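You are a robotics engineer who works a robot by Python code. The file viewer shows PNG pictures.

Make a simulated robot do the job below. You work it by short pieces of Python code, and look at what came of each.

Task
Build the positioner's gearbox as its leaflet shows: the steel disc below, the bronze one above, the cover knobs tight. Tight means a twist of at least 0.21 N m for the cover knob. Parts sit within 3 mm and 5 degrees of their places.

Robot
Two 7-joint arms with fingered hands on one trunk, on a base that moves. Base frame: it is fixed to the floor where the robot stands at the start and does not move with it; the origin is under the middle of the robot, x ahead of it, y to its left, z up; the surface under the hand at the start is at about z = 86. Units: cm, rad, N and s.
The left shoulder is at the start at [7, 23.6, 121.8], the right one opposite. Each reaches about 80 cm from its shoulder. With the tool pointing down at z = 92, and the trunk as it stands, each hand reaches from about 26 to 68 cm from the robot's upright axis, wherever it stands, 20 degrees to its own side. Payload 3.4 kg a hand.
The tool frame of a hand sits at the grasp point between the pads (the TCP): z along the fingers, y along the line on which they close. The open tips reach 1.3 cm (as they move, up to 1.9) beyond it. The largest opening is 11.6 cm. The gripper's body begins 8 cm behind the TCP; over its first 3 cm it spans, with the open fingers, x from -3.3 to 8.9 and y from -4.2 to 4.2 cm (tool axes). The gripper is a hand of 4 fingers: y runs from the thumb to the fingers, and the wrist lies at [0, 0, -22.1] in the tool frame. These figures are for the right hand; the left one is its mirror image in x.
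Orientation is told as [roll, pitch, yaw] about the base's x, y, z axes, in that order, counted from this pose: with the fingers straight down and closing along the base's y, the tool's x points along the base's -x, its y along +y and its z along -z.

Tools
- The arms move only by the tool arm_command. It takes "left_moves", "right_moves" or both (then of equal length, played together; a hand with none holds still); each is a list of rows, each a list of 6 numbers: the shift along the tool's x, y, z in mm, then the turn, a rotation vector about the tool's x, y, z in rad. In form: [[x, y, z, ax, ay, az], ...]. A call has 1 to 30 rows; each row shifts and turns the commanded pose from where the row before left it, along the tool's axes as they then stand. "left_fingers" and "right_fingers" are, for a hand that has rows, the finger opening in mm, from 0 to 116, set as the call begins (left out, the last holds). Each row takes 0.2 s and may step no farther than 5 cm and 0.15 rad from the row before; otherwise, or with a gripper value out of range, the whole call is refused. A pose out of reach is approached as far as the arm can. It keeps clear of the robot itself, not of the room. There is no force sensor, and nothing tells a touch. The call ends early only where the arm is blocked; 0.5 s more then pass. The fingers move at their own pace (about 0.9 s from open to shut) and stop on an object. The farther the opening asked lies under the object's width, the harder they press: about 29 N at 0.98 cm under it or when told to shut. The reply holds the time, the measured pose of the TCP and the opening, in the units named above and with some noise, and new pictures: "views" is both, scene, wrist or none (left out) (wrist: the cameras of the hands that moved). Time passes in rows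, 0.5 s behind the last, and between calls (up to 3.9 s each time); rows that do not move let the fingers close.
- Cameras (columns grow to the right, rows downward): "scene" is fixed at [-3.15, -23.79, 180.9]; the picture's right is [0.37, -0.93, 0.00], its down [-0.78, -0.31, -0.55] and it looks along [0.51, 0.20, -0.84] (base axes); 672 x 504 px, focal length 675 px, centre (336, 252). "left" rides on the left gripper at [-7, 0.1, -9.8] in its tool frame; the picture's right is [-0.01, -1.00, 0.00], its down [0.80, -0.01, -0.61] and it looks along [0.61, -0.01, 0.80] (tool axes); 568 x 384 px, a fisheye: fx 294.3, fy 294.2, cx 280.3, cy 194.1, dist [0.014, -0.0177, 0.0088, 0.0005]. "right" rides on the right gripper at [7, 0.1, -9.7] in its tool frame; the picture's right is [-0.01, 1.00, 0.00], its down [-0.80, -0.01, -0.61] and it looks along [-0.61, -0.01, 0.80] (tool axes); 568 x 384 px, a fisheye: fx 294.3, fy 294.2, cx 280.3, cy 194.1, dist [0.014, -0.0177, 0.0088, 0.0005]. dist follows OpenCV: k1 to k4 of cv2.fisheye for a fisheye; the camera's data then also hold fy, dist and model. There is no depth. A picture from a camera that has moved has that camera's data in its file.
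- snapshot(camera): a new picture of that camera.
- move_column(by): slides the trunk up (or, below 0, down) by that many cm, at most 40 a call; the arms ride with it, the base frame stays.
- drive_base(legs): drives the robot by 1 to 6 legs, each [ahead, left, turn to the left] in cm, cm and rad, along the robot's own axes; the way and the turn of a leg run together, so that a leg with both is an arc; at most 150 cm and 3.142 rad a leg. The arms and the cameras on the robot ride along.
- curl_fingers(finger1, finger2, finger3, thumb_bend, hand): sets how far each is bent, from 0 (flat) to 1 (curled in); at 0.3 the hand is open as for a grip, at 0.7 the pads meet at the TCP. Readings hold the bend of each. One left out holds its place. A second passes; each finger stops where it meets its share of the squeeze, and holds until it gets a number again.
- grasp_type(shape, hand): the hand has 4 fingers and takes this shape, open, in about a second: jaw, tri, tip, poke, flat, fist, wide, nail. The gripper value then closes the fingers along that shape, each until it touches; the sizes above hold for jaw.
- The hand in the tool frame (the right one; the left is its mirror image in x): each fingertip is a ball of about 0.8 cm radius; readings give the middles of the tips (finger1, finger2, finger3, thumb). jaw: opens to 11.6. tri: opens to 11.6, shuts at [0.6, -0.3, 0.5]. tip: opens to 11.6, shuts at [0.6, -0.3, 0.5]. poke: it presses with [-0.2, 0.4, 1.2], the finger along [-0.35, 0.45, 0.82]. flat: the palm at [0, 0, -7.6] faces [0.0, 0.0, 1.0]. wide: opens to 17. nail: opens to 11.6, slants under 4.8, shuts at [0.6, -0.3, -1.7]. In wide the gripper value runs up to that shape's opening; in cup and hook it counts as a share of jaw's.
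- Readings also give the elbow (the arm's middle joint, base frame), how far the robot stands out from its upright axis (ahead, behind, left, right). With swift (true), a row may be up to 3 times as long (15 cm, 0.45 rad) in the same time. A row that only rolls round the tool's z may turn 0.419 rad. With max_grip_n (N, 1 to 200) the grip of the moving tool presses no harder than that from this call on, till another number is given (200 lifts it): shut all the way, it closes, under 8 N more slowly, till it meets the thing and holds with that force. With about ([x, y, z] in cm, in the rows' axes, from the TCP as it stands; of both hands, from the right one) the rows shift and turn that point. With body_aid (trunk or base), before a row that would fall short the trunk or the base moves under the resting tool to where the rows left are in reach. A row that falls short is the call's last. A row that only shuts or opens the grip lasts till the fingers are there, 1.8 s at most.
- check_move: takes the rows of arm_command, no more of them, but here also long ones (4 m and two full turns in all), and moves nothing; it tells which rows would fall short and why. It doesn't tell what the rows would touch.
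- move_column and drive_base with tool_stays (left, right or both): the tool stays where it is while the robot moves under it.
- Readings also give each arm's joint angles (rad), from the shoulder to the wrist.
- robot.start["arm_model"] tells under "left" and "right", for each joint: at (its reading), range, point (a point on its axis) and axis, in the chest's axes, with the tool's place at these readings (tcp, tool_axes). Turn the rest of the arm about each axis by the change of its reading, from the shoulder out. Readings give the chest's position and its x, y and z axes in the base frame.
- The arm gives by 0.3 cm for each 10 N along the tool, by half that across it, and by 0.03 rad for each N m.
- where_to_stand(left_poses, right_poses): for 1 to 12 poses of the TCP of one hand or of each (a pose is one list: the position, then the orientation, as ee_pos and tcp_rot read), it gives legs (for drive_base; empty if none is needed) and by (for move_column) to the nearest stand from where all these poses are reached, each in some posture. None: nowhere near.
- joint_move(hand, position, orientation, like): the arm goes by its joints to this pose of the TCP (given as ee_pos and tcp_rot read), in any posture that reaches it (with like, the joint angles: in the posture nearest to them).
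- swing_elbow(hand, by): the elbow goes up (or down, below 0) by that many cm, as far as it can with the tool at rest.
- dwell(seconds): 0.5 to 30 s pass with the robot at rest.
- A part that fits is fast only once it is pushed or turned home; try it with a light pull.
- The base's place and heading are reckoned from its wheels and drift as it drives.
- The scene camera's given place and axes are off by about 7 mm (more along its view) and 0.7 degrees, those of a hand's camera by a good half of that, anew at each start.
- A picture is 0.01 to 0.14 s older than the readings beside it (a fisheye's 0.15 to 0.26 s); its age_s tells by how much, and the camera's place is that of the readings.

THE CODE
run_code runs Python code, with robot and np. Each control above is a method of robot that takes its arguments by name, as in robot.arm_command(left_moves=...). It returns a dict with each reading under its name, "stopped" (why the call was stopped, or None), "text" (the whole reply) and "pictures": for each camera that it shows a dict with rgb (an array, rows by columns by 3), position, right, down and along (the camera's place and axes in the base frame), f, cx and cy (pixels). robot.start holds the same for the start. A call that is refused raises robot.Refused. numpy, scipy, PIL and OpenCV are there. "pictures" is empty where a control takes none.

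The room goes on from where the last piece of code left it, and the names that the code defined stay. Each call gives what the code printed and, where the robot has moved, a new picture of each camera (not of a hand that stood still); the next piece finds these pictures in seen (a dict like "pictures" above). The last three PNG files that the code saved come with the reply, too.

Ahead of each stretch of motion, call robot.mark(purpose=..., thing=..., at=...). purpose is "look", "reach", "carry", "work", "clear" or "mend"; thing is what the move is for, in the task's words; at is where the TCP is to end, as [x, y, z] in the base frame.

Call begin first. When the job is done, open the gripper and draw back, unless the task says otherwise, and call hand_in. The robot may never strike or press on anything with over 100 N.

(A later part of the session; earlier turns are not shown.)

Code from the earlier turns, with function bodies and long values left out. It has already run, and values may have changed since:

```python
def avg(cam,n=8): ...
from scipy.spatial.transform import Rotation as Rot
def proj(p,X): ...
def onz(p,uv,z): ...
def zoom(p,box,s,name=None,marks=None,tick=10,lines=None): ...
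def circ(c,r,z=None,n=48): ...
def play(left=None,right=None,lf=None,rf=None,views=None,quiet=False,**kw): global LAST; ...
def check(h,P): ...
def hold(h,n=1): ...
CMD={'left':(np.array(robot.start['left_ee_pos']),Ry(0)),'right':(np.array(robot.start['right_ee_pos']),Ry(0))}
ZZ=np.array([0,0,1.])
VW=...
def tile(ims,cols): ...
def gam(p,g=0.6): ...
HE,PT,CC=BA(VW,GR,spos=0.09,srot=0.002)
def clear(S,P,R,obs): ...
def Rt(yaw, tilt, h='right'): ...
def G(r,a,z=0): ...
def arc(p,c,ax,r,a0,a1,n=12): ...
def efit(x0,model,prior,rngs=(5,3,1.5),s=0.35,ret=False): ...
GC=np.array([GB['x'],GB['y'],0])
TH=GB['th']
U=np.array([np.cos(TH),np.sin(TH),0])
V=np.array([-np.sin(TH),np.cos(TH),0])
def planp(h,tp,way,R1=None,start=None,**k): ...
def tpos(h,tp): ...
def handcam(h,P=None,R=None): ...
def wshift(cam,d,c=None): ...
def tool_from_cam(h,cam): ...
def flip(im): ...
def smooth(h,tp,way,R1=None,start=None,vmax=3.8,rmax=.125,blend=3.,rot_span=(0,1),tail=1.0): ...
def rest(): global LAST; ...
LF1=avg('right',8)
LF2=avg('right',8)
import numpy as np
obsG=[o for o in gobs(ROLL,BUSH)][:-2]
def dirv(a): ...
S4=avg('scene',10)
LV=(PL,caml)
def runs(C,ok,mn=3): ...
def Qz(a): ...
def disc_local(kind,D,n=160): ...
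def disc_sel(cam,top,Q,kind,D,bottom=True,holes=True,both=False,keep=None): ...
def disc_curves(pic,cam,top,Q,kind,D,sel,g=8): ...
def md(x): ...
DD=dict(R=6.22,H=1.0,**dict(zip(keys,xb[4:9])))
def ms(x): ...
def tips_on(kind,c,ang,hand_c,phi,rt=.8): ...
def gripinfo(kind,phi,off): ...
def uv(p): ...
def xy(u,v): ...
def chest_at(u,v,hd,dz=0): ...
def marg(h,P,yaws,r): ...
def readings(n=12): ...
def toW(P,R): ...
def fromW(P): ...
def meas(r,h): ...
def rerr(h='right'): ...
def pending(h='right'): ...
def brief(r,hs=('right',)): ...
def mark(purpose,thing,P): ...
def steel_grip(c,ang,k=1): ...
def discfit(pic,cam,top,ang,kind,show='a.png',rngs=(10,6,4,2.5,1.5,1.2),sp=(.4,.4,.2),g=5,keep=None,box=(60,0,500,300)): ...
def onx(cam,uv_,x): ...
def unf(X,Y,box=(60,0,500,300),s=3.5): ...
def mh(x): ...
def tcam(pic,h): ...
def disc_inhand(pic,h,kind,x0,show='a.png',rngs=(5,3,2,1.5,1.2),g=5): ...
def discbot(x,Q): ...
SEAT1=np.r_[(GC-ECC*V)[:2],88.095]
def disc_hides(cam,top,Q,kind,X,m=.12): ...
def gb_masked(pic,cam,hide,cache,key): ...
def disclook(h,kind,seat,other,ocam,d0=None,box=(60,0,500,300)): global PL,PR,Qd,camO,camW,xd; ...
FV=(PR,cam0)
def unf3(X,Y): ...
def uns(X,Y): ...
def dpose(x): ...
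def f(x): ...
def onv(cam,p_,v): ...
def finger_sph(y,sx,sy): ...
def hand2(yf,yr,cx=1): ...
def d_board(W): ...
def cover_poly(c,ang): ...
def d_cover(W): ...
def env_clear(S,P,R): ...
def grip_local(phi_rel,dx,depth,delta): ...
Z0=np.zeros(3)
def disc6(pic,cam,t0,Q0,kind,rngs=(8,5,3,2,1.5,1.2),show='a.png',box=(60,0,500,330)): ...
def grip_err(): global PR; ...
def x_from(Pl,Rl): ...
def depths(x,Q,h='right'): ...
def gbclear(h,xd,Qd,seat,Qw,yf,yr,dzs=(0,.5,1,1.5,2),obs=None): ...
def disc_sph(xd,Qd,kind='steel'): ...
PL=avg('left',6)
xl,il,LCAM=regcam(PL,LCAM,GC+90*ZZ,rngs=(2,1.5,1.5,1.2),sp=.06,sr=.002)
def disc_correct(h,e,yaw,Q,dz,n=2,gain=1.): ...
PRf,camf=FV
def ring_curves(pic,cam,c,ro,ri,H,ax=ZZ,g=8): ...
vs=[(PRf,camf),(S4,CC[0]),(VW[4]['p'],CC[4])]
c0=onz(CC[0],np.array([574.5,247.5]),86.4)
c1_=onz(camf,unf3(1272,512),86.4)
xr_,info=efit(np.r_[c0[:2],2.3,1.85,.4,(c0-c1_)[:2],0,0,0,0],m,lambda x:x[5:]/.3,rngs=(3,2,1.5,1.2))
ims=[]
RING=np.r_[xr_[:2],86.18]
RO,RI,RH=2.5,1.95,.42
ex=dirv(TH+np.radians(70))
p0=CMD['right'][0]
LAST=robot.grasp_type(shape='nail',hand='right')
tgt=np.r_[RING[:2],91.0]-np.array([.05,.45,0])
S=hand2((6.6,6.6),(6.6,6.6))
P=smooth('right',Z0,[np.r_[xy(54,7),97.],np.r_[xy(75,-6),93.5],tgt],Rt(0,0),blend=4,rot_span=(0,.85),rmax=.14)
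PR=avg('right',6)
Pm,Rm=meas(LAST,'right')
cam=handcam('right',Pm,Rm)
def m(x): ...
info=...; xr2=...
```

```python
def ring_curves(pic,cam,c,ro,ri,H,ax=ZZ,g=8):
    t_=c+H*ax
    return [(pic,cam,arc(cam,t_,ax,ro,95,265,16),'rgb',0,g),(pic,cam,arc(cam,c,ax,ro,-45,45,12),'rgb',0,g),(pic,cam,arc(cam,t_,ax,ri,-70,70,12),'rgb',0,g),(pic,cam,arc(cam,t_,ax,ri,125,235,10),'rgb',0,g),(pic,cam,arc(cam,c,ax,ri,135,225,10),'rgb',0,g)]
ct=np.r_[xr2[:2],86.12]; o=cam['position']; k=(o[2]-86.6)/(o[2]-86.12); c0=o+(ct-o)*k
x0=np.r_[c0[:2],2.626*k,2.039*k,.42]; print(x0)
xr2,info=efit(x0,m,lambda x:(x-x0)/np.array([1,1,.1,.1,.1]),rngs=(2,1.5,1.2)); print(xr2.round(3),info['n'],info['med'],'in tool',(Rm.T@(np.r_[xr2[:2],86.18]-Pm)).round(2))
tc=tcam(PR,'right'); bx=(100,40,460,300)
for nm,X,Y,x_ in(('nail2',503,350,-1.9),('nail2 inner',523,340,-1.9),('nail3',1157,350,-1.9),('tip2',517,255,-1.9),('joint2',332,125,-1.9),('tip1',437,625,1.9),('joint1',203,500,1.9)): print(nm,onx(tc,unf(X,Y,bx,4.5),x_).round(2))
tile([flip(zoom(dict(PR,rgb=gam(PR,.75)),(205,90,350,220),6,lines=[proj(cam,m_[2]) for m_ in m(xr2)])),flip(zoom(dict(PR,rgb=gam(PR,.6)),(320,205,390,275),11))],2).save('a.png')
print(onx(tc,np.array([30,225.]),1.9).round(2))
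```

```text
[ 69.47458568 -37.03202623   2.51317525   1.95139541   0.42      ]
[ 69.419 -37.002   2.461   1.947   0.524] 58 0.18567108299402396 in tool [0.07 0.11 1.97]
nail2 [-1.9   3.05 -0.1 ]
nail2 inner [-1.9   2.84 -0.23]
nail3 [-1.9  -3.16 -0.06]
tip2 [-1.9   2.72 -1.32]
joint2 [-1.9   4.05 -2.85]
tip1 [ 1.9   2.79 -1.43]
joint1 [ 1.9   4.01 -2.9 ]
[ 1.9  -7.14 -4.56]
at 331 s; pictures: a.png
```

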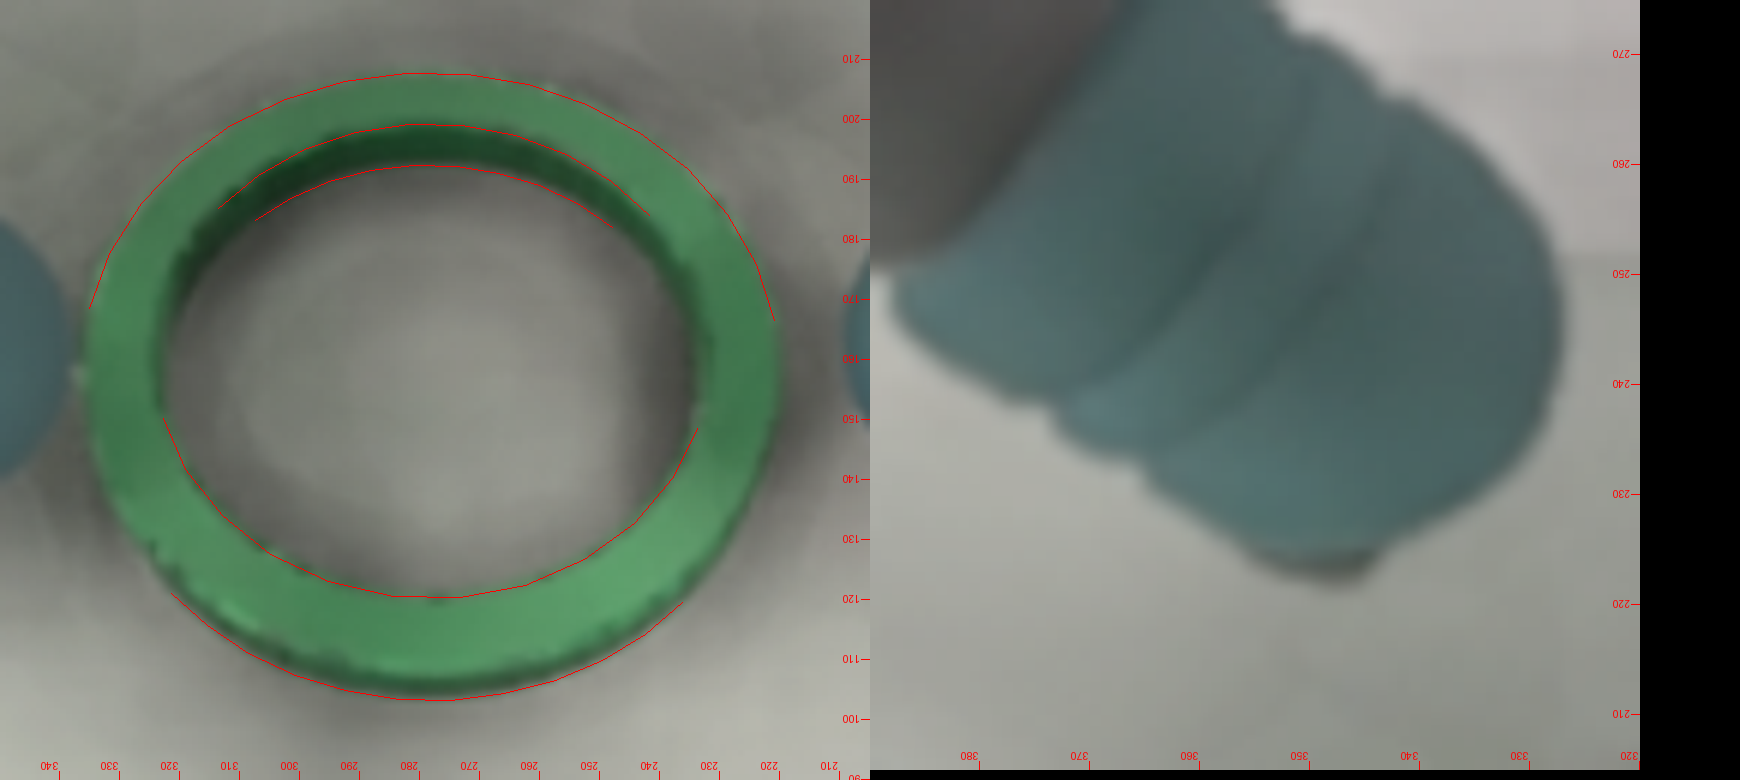

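```python
RO,RI,RH=2.46,1.95,.5; RV0=(PR,Pm.copy(),Rm.copy())
P=planp('right',Z0,[CMD['right'][0]+Rm@np.array([.07,.07,2.55])],n=4); mark('reach','green spacer ring',P[-1][0])
play(right=P+[P[-1]]); rest(); print(rerr().round(2),LAST['right_fingertips'])
PR=avg('right',6); Pm,Rm=meas(LAST,'right')
def ring_inhand(pic,h,x0,show='a.png',rngs=(6,4,2.5,1.5,1.2),sd=(.3,.3,.3,.04,.04)):
    cam=tcam(pic,h); x0=np.array(x0,float)
    def geo(x): return x[:3],Rot.from_rotvec([x[3],x[4],0]).as_matrix()@np.array([0,0,-1.])
    def m(x):
        c,ax=geo(x); t_=c+RH*ax
        return [(pic,cam,arc(cam,t_,ax,RO,a0,a1,n),'rgb',0,8) for a0,a1,n in((75,115,8),(245,285,8),(160,200,8))]+[(pic,cam,arc(cam,c,ax,RO,-18,18,6),'rgb',0,8),(pic,cam,arc(cam,t_,ax,RI,-80,80,16),'rgb',0,8),(pic,cam,arc(cam,t_,ax,RI,125,235,10),'rgb',0,8),(pic,cam,arc(cam,c,ax,RI,135,225,10),'rgb',0,8)]
    x,info=efit(x0,m,lambda x:(x-x0)/np.array(sd),rngs=rngs)
    if show: flip(zoom(dict(pic,rgb=gam(pic,.75)),(150,90,410,290),6,lines=[proj(cam,m_[2]) for m_ in m(x)])).save(show)
    print('ring bottom centre in tool',x[:3].round(3),np.degrees(x[3:]).round(1),info['n'],round(info['med'],2)); return x
xg=ring_inhand(PR,'right',[0,.04,-.55,0,0]); ring_inhand(RV0[0],'right',[.07,.11,1.97,0,0],show=None)
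```

```text
right t=331.8 pos [ 69.37 -37.21  85.65] err [ 0.06  0.42 -0.1 ] [ 0.11 -0.04  0.07] w 4.55 stopped None
   tips [[1.9, 2.88, -1.46], [-1.89, 2.83, -1.39], [-1.93, -2.85, -1.39], [1.9, -2.82, -1.43]] q [1.276, 0.691, -1.489, 0.532, 1.525, -1.326, -1.431]
[ 0.07  0.43 -0.09] [[1.9, 2.88, -1.46], [-1.89, 2.83, -1.39], [-1.93, -2.85, -1.39], [1.9, -2.82, -1.43]]
ring bottom centre in tool [ 0.084  0.079 -0.49 ] [-1.1  0.2] 50 0.32
ring bottom centre in tool [0.067 0.129 1.951] [-0.1  0. ] 59 0.24
at 332 s; pictures: scene, right, a.png
```

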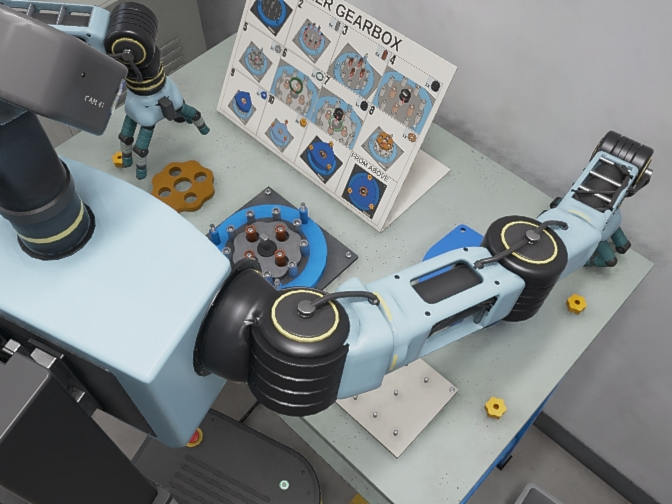

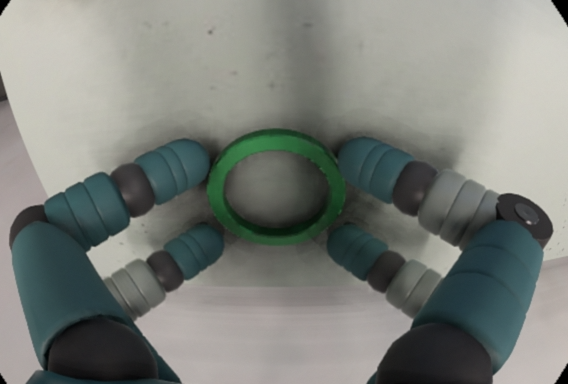

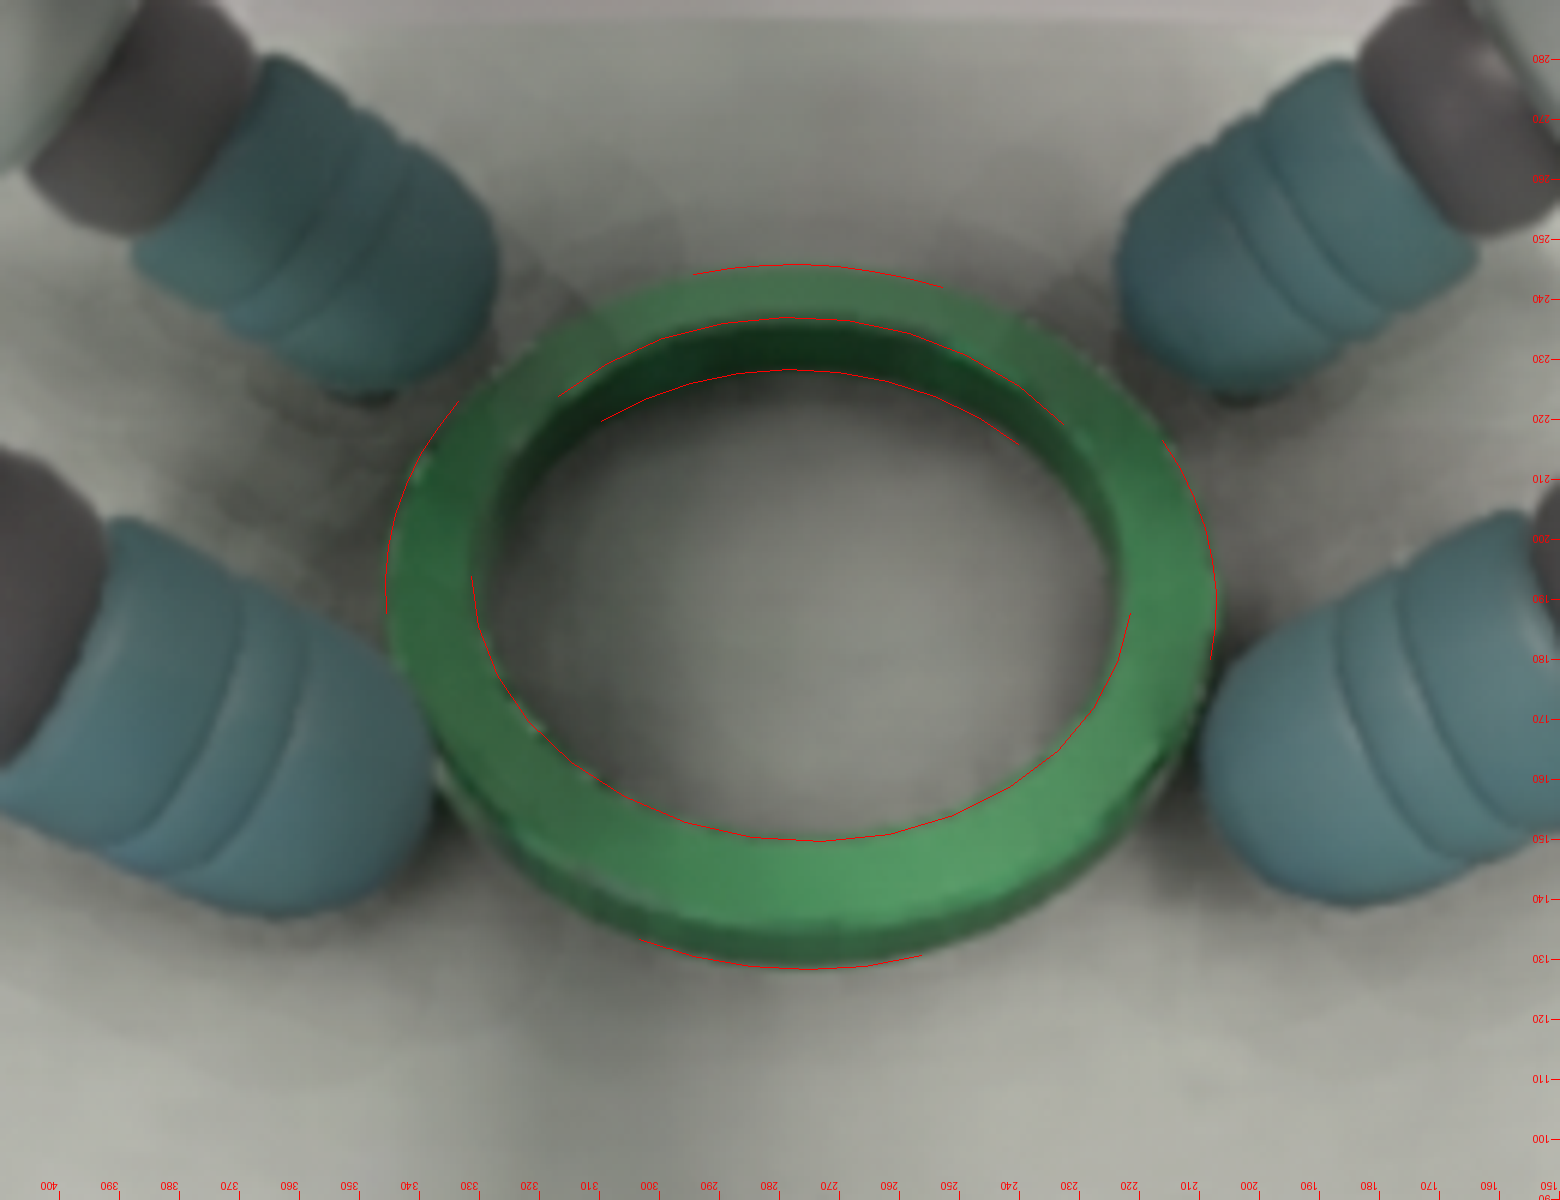

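```python
P=planp('right',Z0,[CMD['right'][0]+Rm@np.array([.06,.03,.3])],n=1)
play(right=P+[P[-1]]); PRb=avg('right',2)
play(right=hold('right',3),rf=0,max_grip_n=5); rest(); print(rerr().round(2),LAST['right_fingertips'])
PR=avg('right',6); xg=ring_inhand(PR,'right',[0,.05,-.7,0,0]); ring_inhand(PRb,'right',[0,.05,-.7,0,0],show='b.png')
```

```text
right t=333.4 pos [ 69.44 -37.16  85.43] err [ 0.18  0.42 -0.02] [-0.02 -0.05  0.07] w 4.49 stopped None
   tips [[1.9, 2.88, -1.46], [-1.89, 2.83, -1.39], [-1.93, -2.85, -1.39], [1.9, -2.82, -1.43]] q [1.271, 0.684, -1.487, 0.517, 1.525, -1.319, -1.436]
right t=334.6 pos [ 69.44 -37.04  85.32] err [ 0.17  0.54 -0.13] [ 0.08 -0.1   0.07] w 2.64 stopped None
   tips [[1.92, 2.21, -1.65], [-1.87, 2.2, -1.7], [-1.89, -2.25, -1.79], [1.87, -2.21, -1.74]] q [1.269, 0.688, -1.487, 0.524, 1.525, -1.321, -1.435]
[ 0.19  0.52 -0.16] [[1.92, 2.21, -1.65], [-1.87, 2.2, -1.7], [-1.89, -2.25, -1.79], [1.87, -2.21, -1.74]]
ring bottom centre in tool [ 0.163  0.042 -0.809] [-0.9  0.4] 34 0.29
ring bottom centre in tool [ 0.077  0.063 -0.735] [ 0.  -0.1] 49 0.37
at 335 s; pictures: scene, right, a.png, b.png
```

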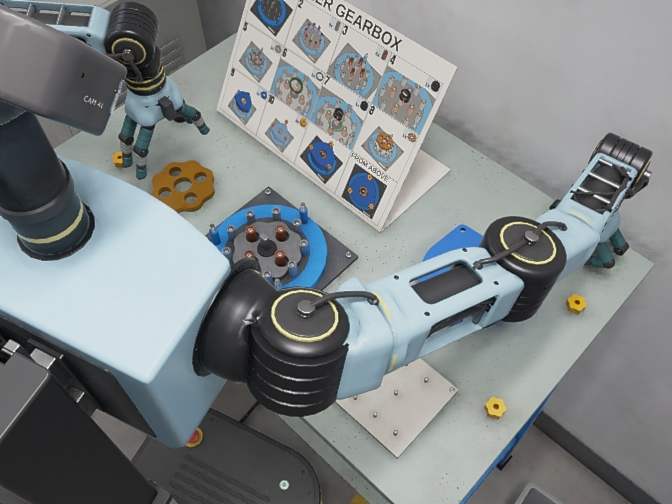

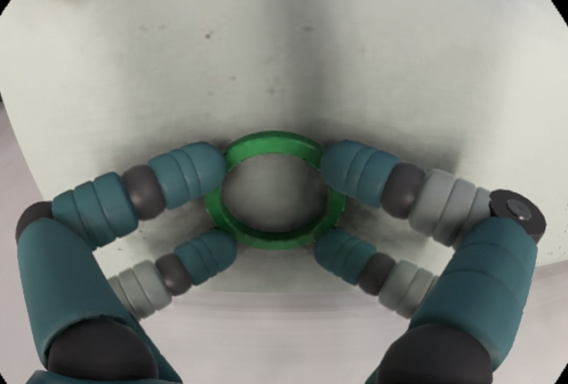

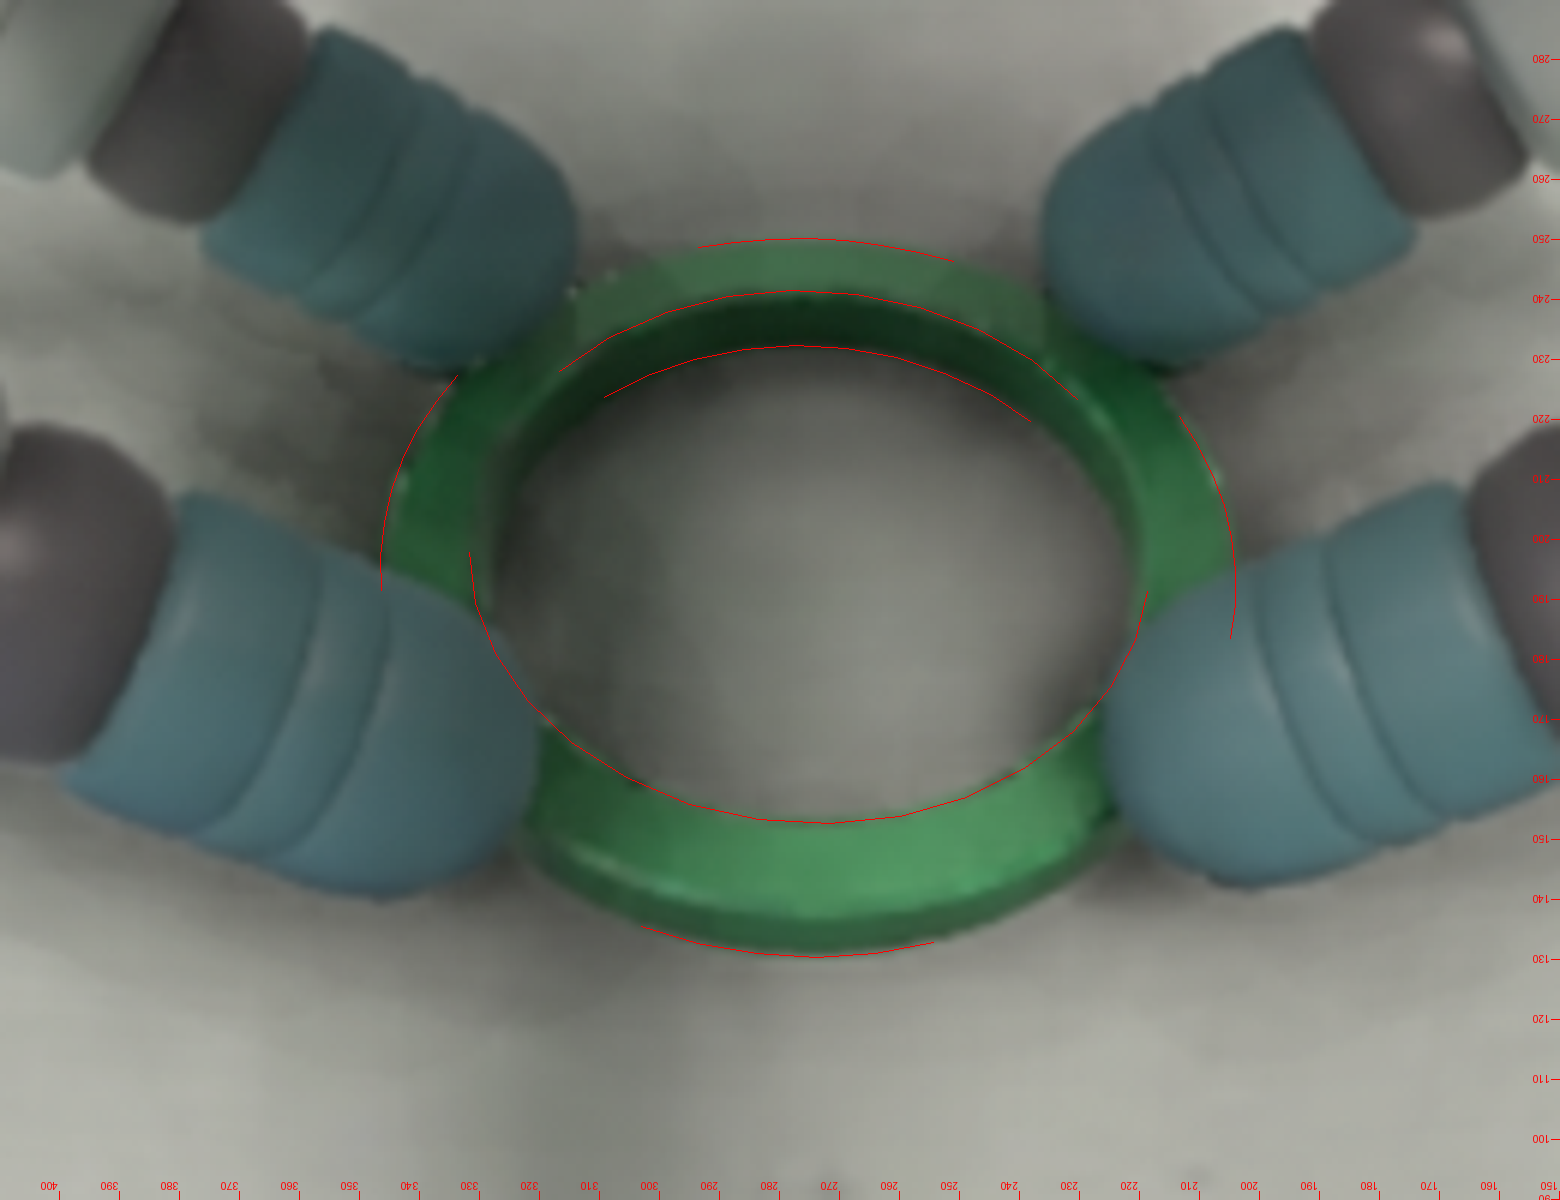

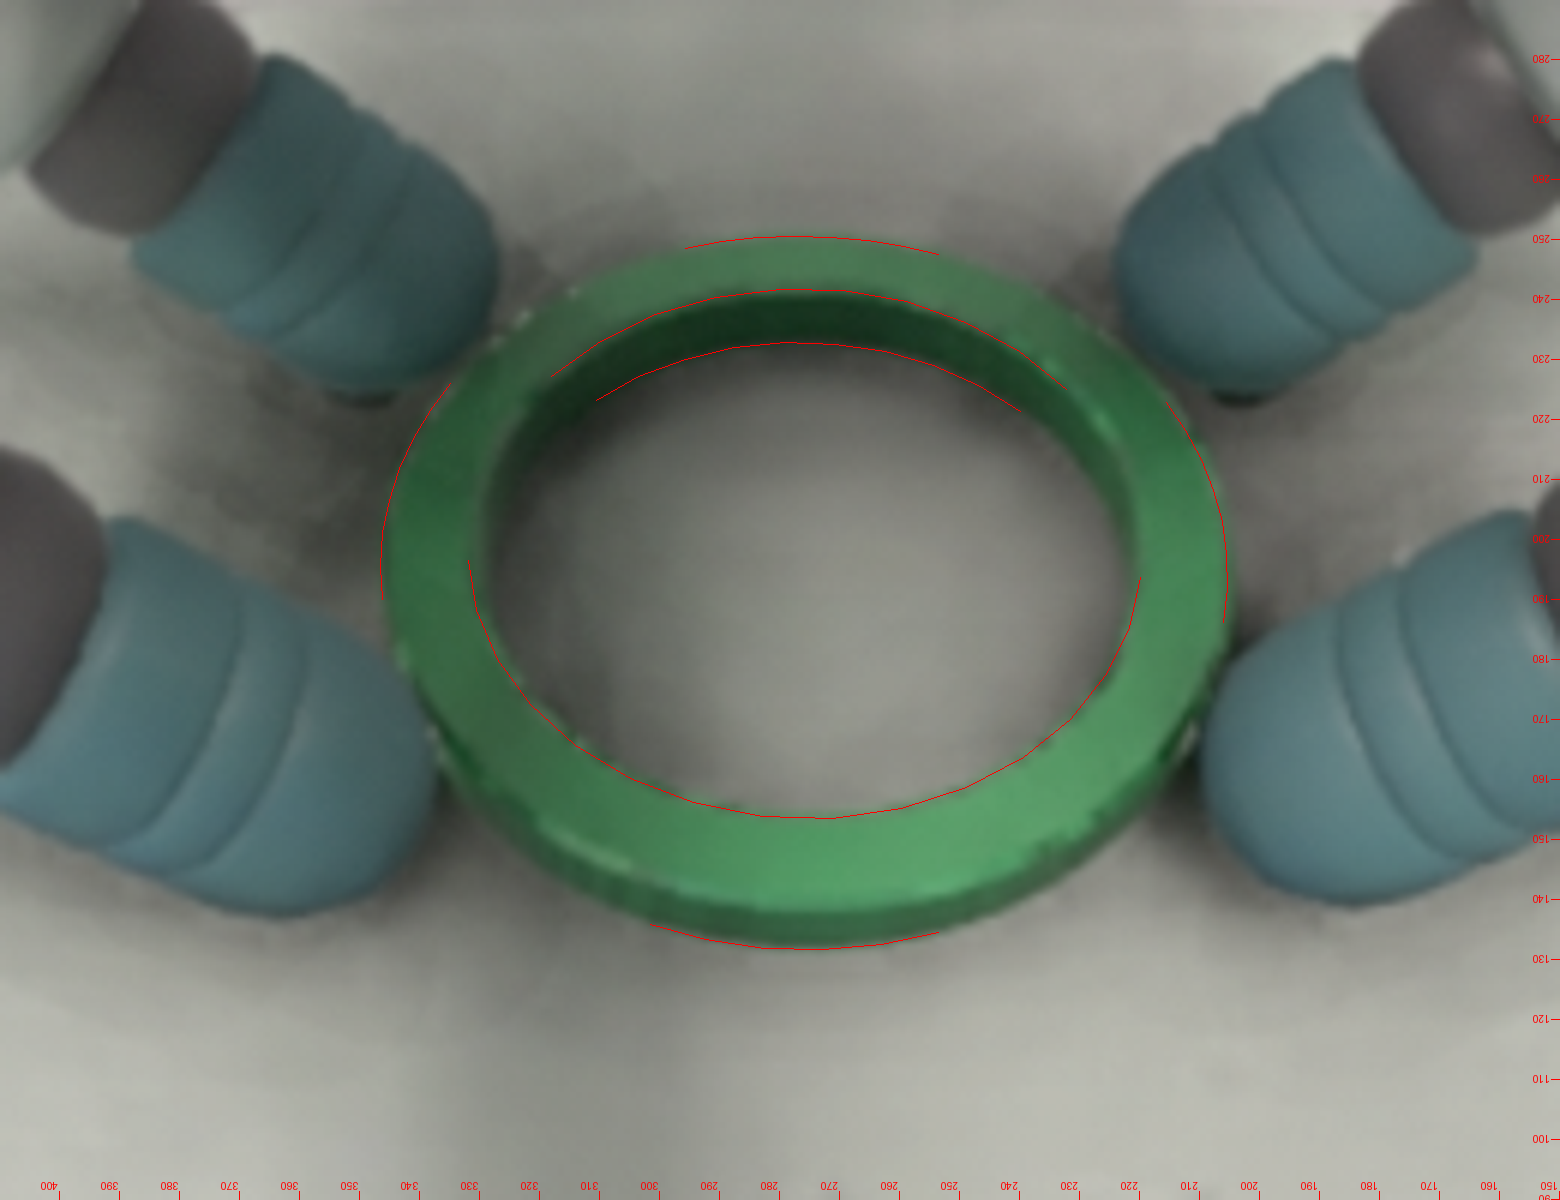

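```python
P=planp('right',Z0,[CMD['right'][0]+Rm@np.array([0,0,.12])],n=1)
play(right=P+[P[-1]]*2,rf=0,max_grip_n=16); rest(); print(rerr().round(2),LAST['right_fingertips'],LAST['right_bend'])
PR=avg('right',6); xg=ring_inhand(PR,'right',xg)
```

```text
right t=335.8 pos [ 69.45 -37.05  85.28] err [ 0.18  0.53 -0.05] [ 0.04 -0.2  -0.05] w 2.73 stopped None
   tips [[1.92, 2.21, -1.65], [-1.87, 2.2, -1.7], [-1.89, -2.25, -1.79], [1.87, -2.21, -1.74]] q [1.267, 0.684, -1.485, 0.518, 1.525, -1.318, -1.436]
[ 0.19  0.53 -0.05] [[1.92, 2.21, -1.65], [-1.87, 2.2, -1.7], [-1.89, -2.25, -1.79], [1.87, -2.21, -1.74]] [0.64, 0.64, 0.64, 0.48]
ring bottom centre in tool [ 0.037  0.032 -0.629] [ 0.7 -1.6] 29 0.13
at 336 s; pictures: scene, a.png
```

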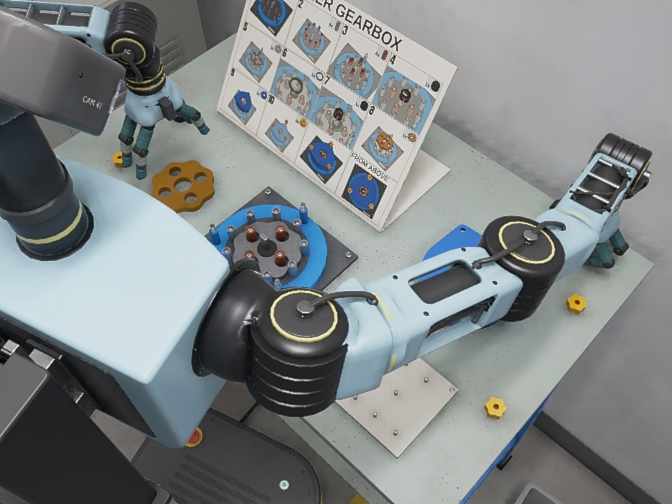

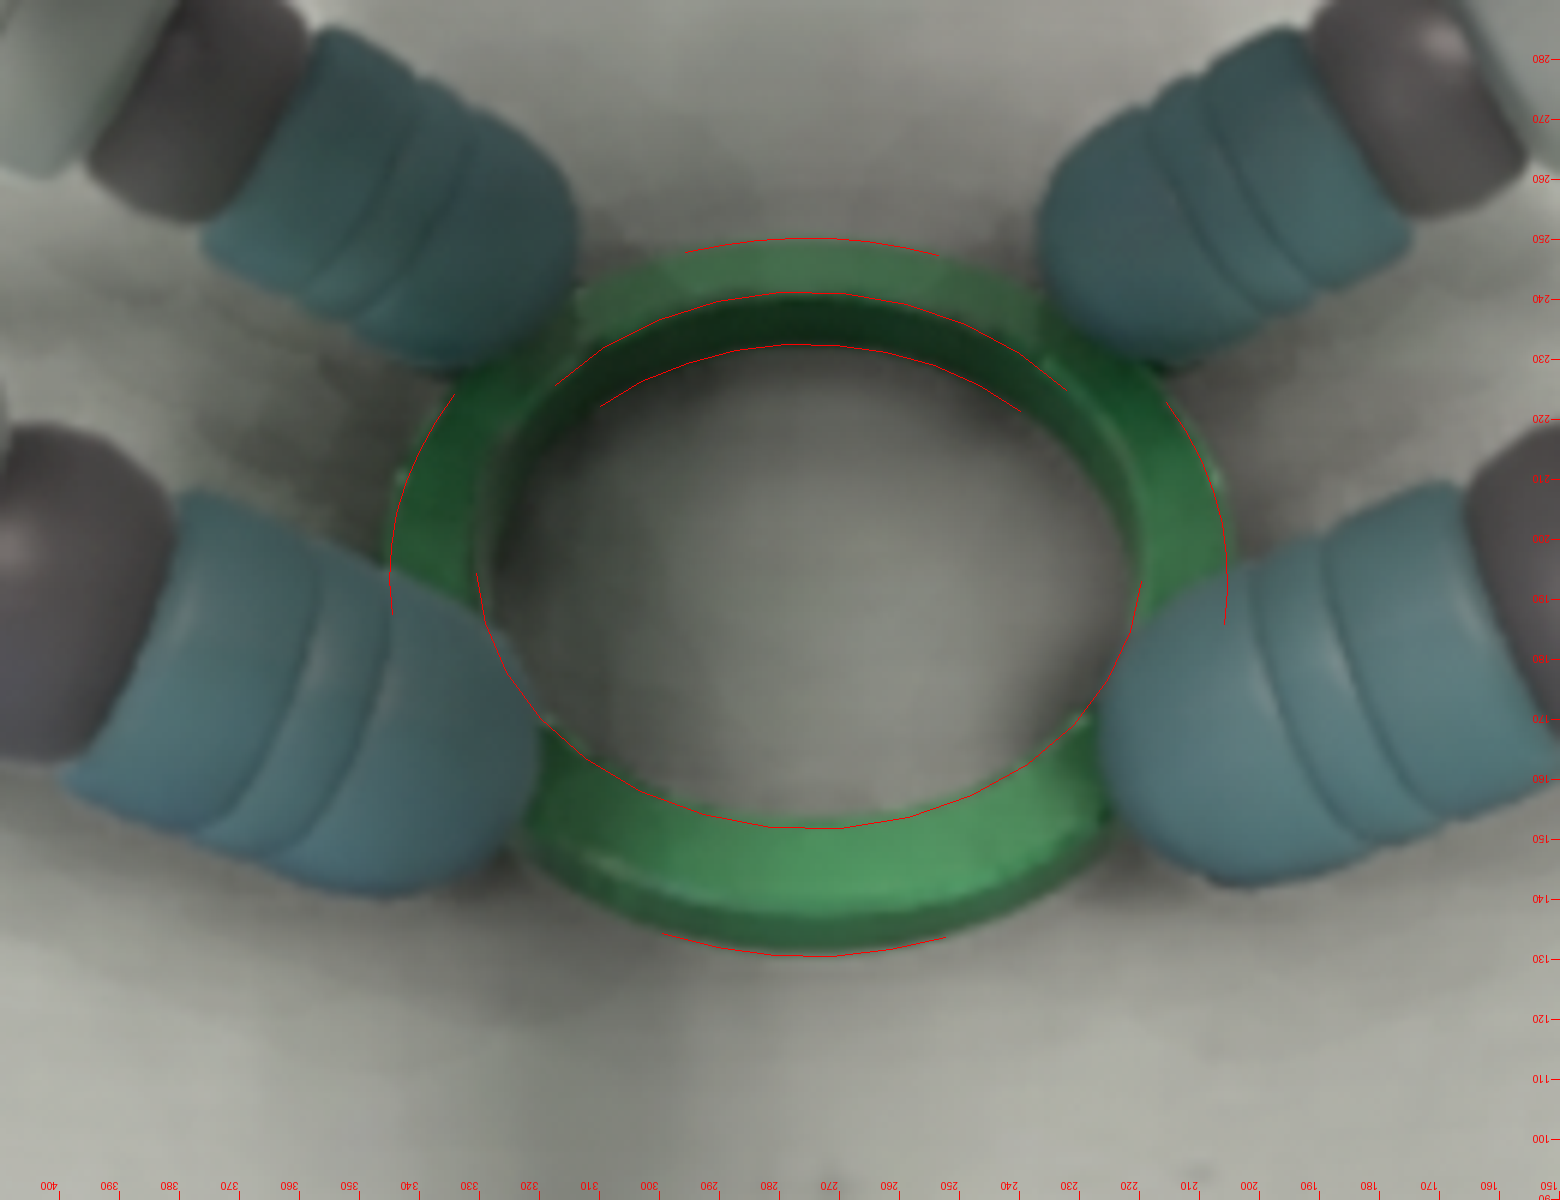

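```python
PRb=PR
P=planp('right',Z0,[CMD['right'][0]+1.3*ZZ],n=3); mark('carry','green spacer ring',np.r_[GC[:2],90])
play(right=P+[P[-1]]); rest(); print(rerr().round(2),LAST['right_fingertips'])
PR=avg('right',6); xg=ring_inhand(PR,'right',[.1,.04,-.75,0,0])
```

```text
right t=337.4 pos [ 69.4  -37.1   86.61] err [ 0.13  0.48 -0.02] [ 0.08 -0.1   0.07] w 2.75 stopped None
   tips [[1.92, 2.21, -1.65], [-1.87, 2.2, -1.7], [-1.89, -2.25, -1.79], [1.87, -2.21, -1.74]] q [1.286, 0.726, -1.482, 0.593, 1.511, -1.342, -1.401]
[ 0.17  0.46 -0.06] [[1.92, 2.21, -1.65], [-1.87, 2.2, -1.7], [-1.89, -2.25, -1.79], [1.87, -2.21, -1.74]]
ring bottom centre in tool [ 0.113  0.027 -0.727] [-0.3 -0.2] 45 0.28
at 338 s; pictures: scene, right, a.png
```

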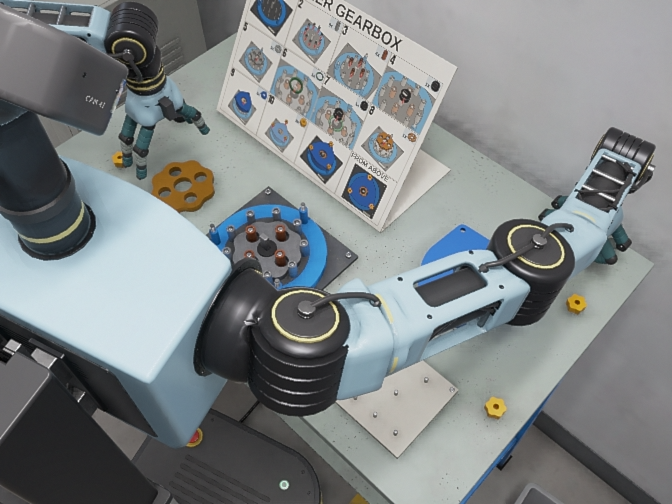

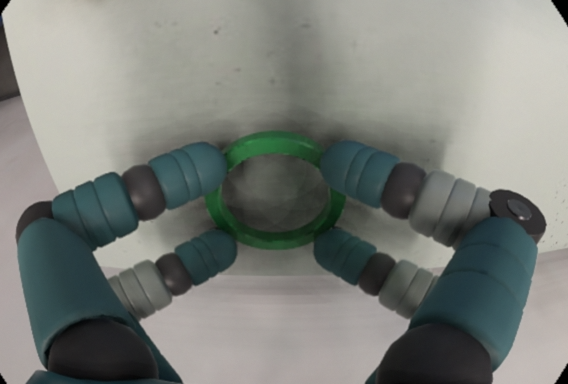

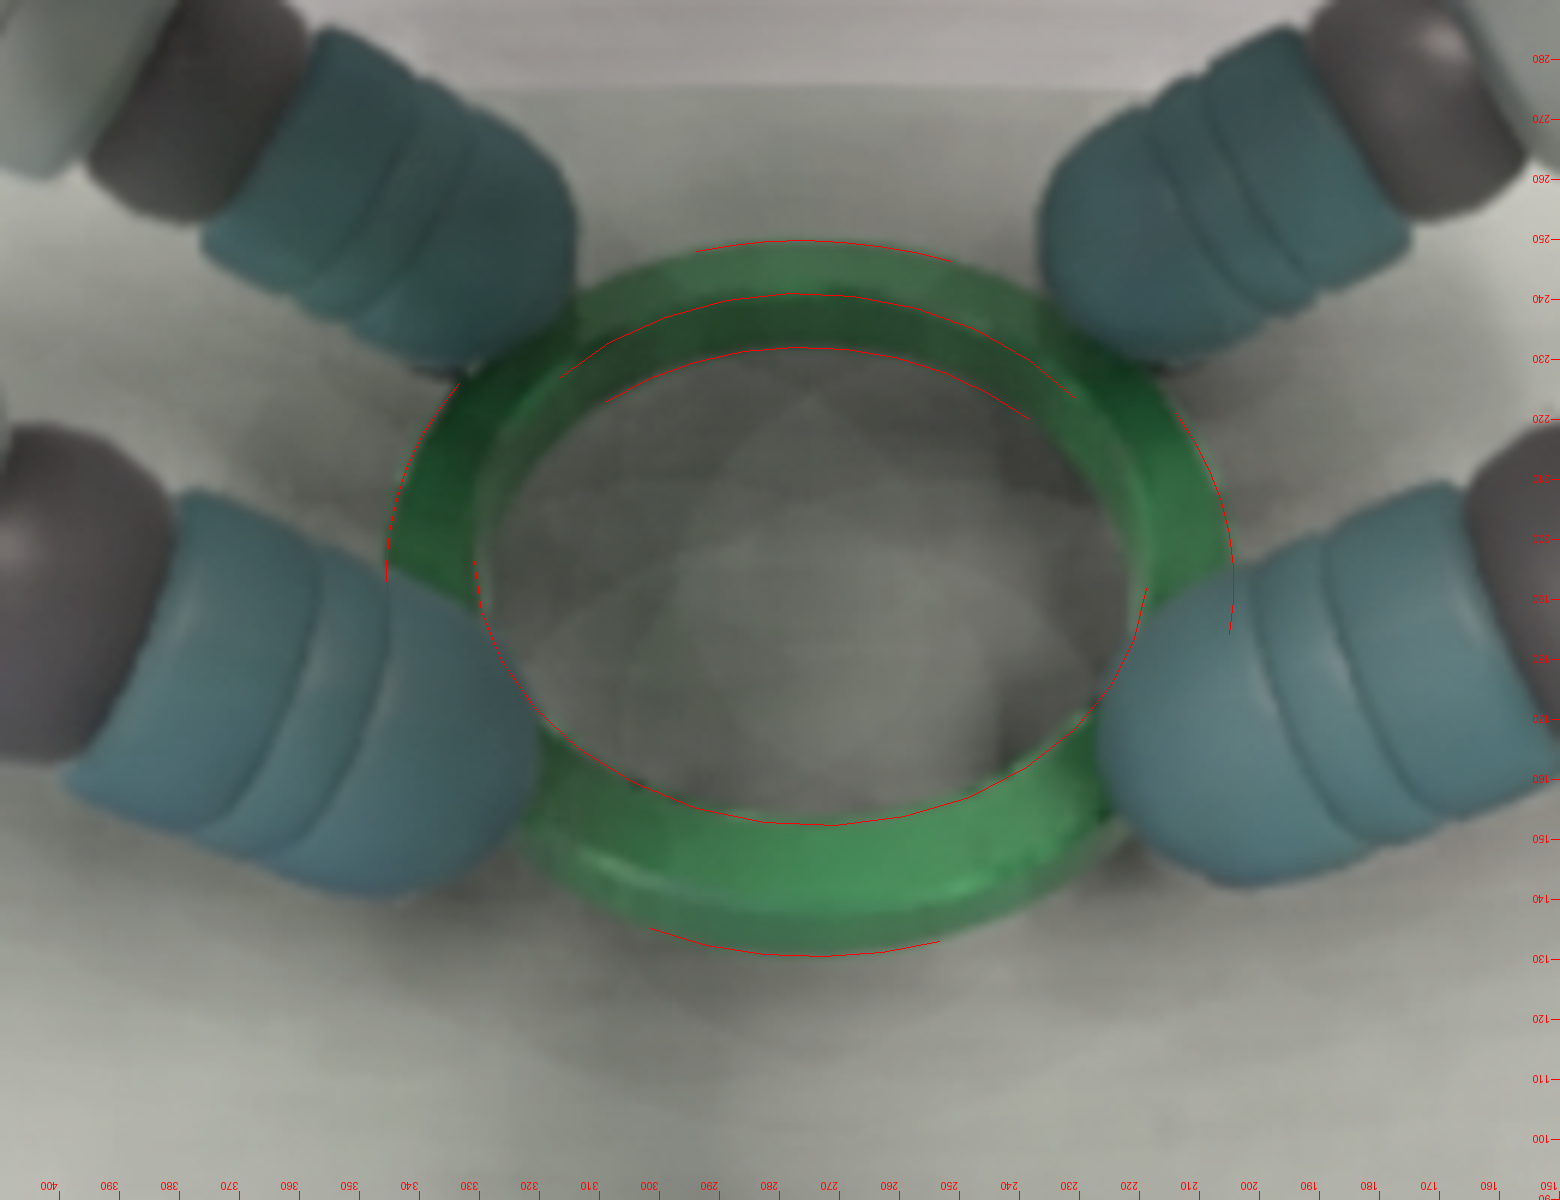

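```python
def nail_sph(y):
    S=[]
    for sx in(1.9,-1.9):
        for sy in(1,-1):
            A=np.array([[y,-1.7,.8],[y+1.4,-3.05,.88],[6.7,-4.8,1.15],[2.75,-8.1,1.25]])
            for a,b in zip(A[:-1],A[1:]): S+=[[sx,sy*p_[0],p_[1],p_[2]] for p_ in a+(b-a)*np.linspace(0,1,5)[:,None]]
    return np.vstack([S,hand2((2,2),(2,2))[56:]])
tp=xg[:3].copy(); p0=tpos('right',tp); SEATR=np.r_[(GC-.03*V)[:2],89.25]
tgt=np.r_[SEATR[:2],91.7]-np.array([-.05,.48,-.03])
P=smooth('right',tp,[np.r_[(p0-2*U)[:2],92.5],np.r_[xy(55,9),94.5],np.r_[tgt[:2],94.8],tgt],Rt(0,0),blend=2.5,vmax=3.0)
S=nail_sph(2.2); print(len(P),check('right',P)); C_=np.array([np.r_[env_clear(S,p_[0]+[0,.5,0],p_[1]),clear(S,p_[0]+[0,.48,0],p_[1],obsG)] for p_ in P]); print(C_.round(1).T)
assert C_.min()>.5
mark('carry','green spacer ring',P[-1][0]); play(right=P+[P[-1]]); rest()
def ringlook(d0=None):
    global xg,PR,PL,camW
    PR=avg('right',4); PL=avg('left',6); xg=ring_inhand(PR,'right',xg,show='c.png',rngs=(3,2,1.5,1.2),sd=(.1,.1,.1,.02,.02))
    Pm,Rm=meas(LAST,'right'); cam0=handcam('right',Pm,Rm); x=np.array([-.08,0,-.05,0,0,0]) if d0 is None else d0; cache={}; top=SEAT1+1.12*ZZ
    sel=disc_sel(cam0,top,Qz(TH),'steel',DD,bottom=False,holes=False,both=True,keep=lambda C:(C-GC)@U<-1.5)
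    def m(x):
        cam=wshift(cam0,x,Pm); return gb_masked(PR,cam,lambda X:disc_hides(cam0,top,Qz(TH),'steel',X)&(X[:,2]<89.3),cache,0)
    x,info=efit(x,m,lambda x:np.r_[x[:3]/.2,x[3:]/.008],rngs=(5,3,2,1.5,1.2)); cam=camW=wshift(cam0,x,Pm); Pf,Rf=tool_from_cam('right',cam); c=Pf+Rf@xg[:3]; e=c-SEATR
    print('reg',x.round(3),info['n'],round(info['med'],2),' ring - seat: U %.3f V %.3f z %.3f (%.2f over bushes)'%(e@U,e@V,e[2],c[2]-91.15))
    flip(zoom(dict(PR,rgb=gam(PR,.8)),(60,0,500,300),3.5,lines=[proj(cam,circ(G(3.41,90*i,91.15),.78)) for i in range(4)]+[proj(cam,circ(G(6.22,40*i-10,91.15),.7)) for i in range(9)])).save('a.png')
    k=proj(LCAM,GC+91*ZZ).astype(int); q=dict(PL,rgb=gam(PL,.8)); bx=(k[0]-45,k[1]-30,k[0]+45,k[1]+28)
    tile([flip(zoom(q,bx,10,lines=[proj(LCAM,circ(c,RO)),proj(LCAM,circ(c+RH*ZZ,RO))]+[proj(LCAM,circ(G(3.41,90*i,91.15),.78)) for i in range(4)])),flip(zoom(q,bx,10))],2).save('b.png')
    return e,x
e,x=ringlook()
```

```text
22 every row is in reach
right fingertips at the last pose, as now bent (base frame): [[48.8, 12.8, 92.8], [52.3, 11.3, 92.8], [50.7, 7.2, 92.8], [47.2, 8.7, 92.8]]
[[20.6 19.8 18.  15.7 13.4 11.4  9.5  7.7  6.1  5.4  5.7  6.8  7.9  8.6 10.  11.4 12.9 14.4 15.8 16.  15.5 15.3]
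 [ 8.1  8.1  7.1  5.1  3.6  3.5  3.7  4.   4.2  4.4  4.6  4.8  5.5  7.2  8.9 10.5 12.7 15.  17.4 18.3 18.1 17.9]
 [ 2.4  4.6  6.5  6.8  7.   7.2  7.5  7.7  7.9  8.1  8.3  8.5  8.5  8.6  8.6  8.7  8.7  8.7  8.7  7.4  6.3  5.7]
 [36.5 36.  34.3 31.5 28.7 25.9 23.1 20.4 17.7 15.2 12.7 10.4  8.4  6.8  4.9  3.7  3.7  3.6  3.6  2.5  1.6  1.1]]
right t=343.0 pos [49.44  9.6  91.13] err [-0.13  0.56  0.13] [ 0.11 -0.04  0.07] w 2.75 stopped None
   tips [[1.92, 2.21, -1.65], [-1.87, 2.2, -1.7], [-1.89, -2.25, -1.79], [1.87, -2.21, -1.74]] q [1.283, 0.433, -1.63, 2.03, 1.269, -1.546, 0.342]
ring bottom centre in tool [ 0.107  0.034 -0.755] [-0.3  0.2] 32 0.19
reg [-0.142 -0.016 -0.047 -0.001  0.002 -0.001] 182 0.32  ring - seat: U -0.178 V -0.036 z 2.568 (0.67 over bushes)
at 344 s; pictures: scene, right, c.png, a.png, b.png
```

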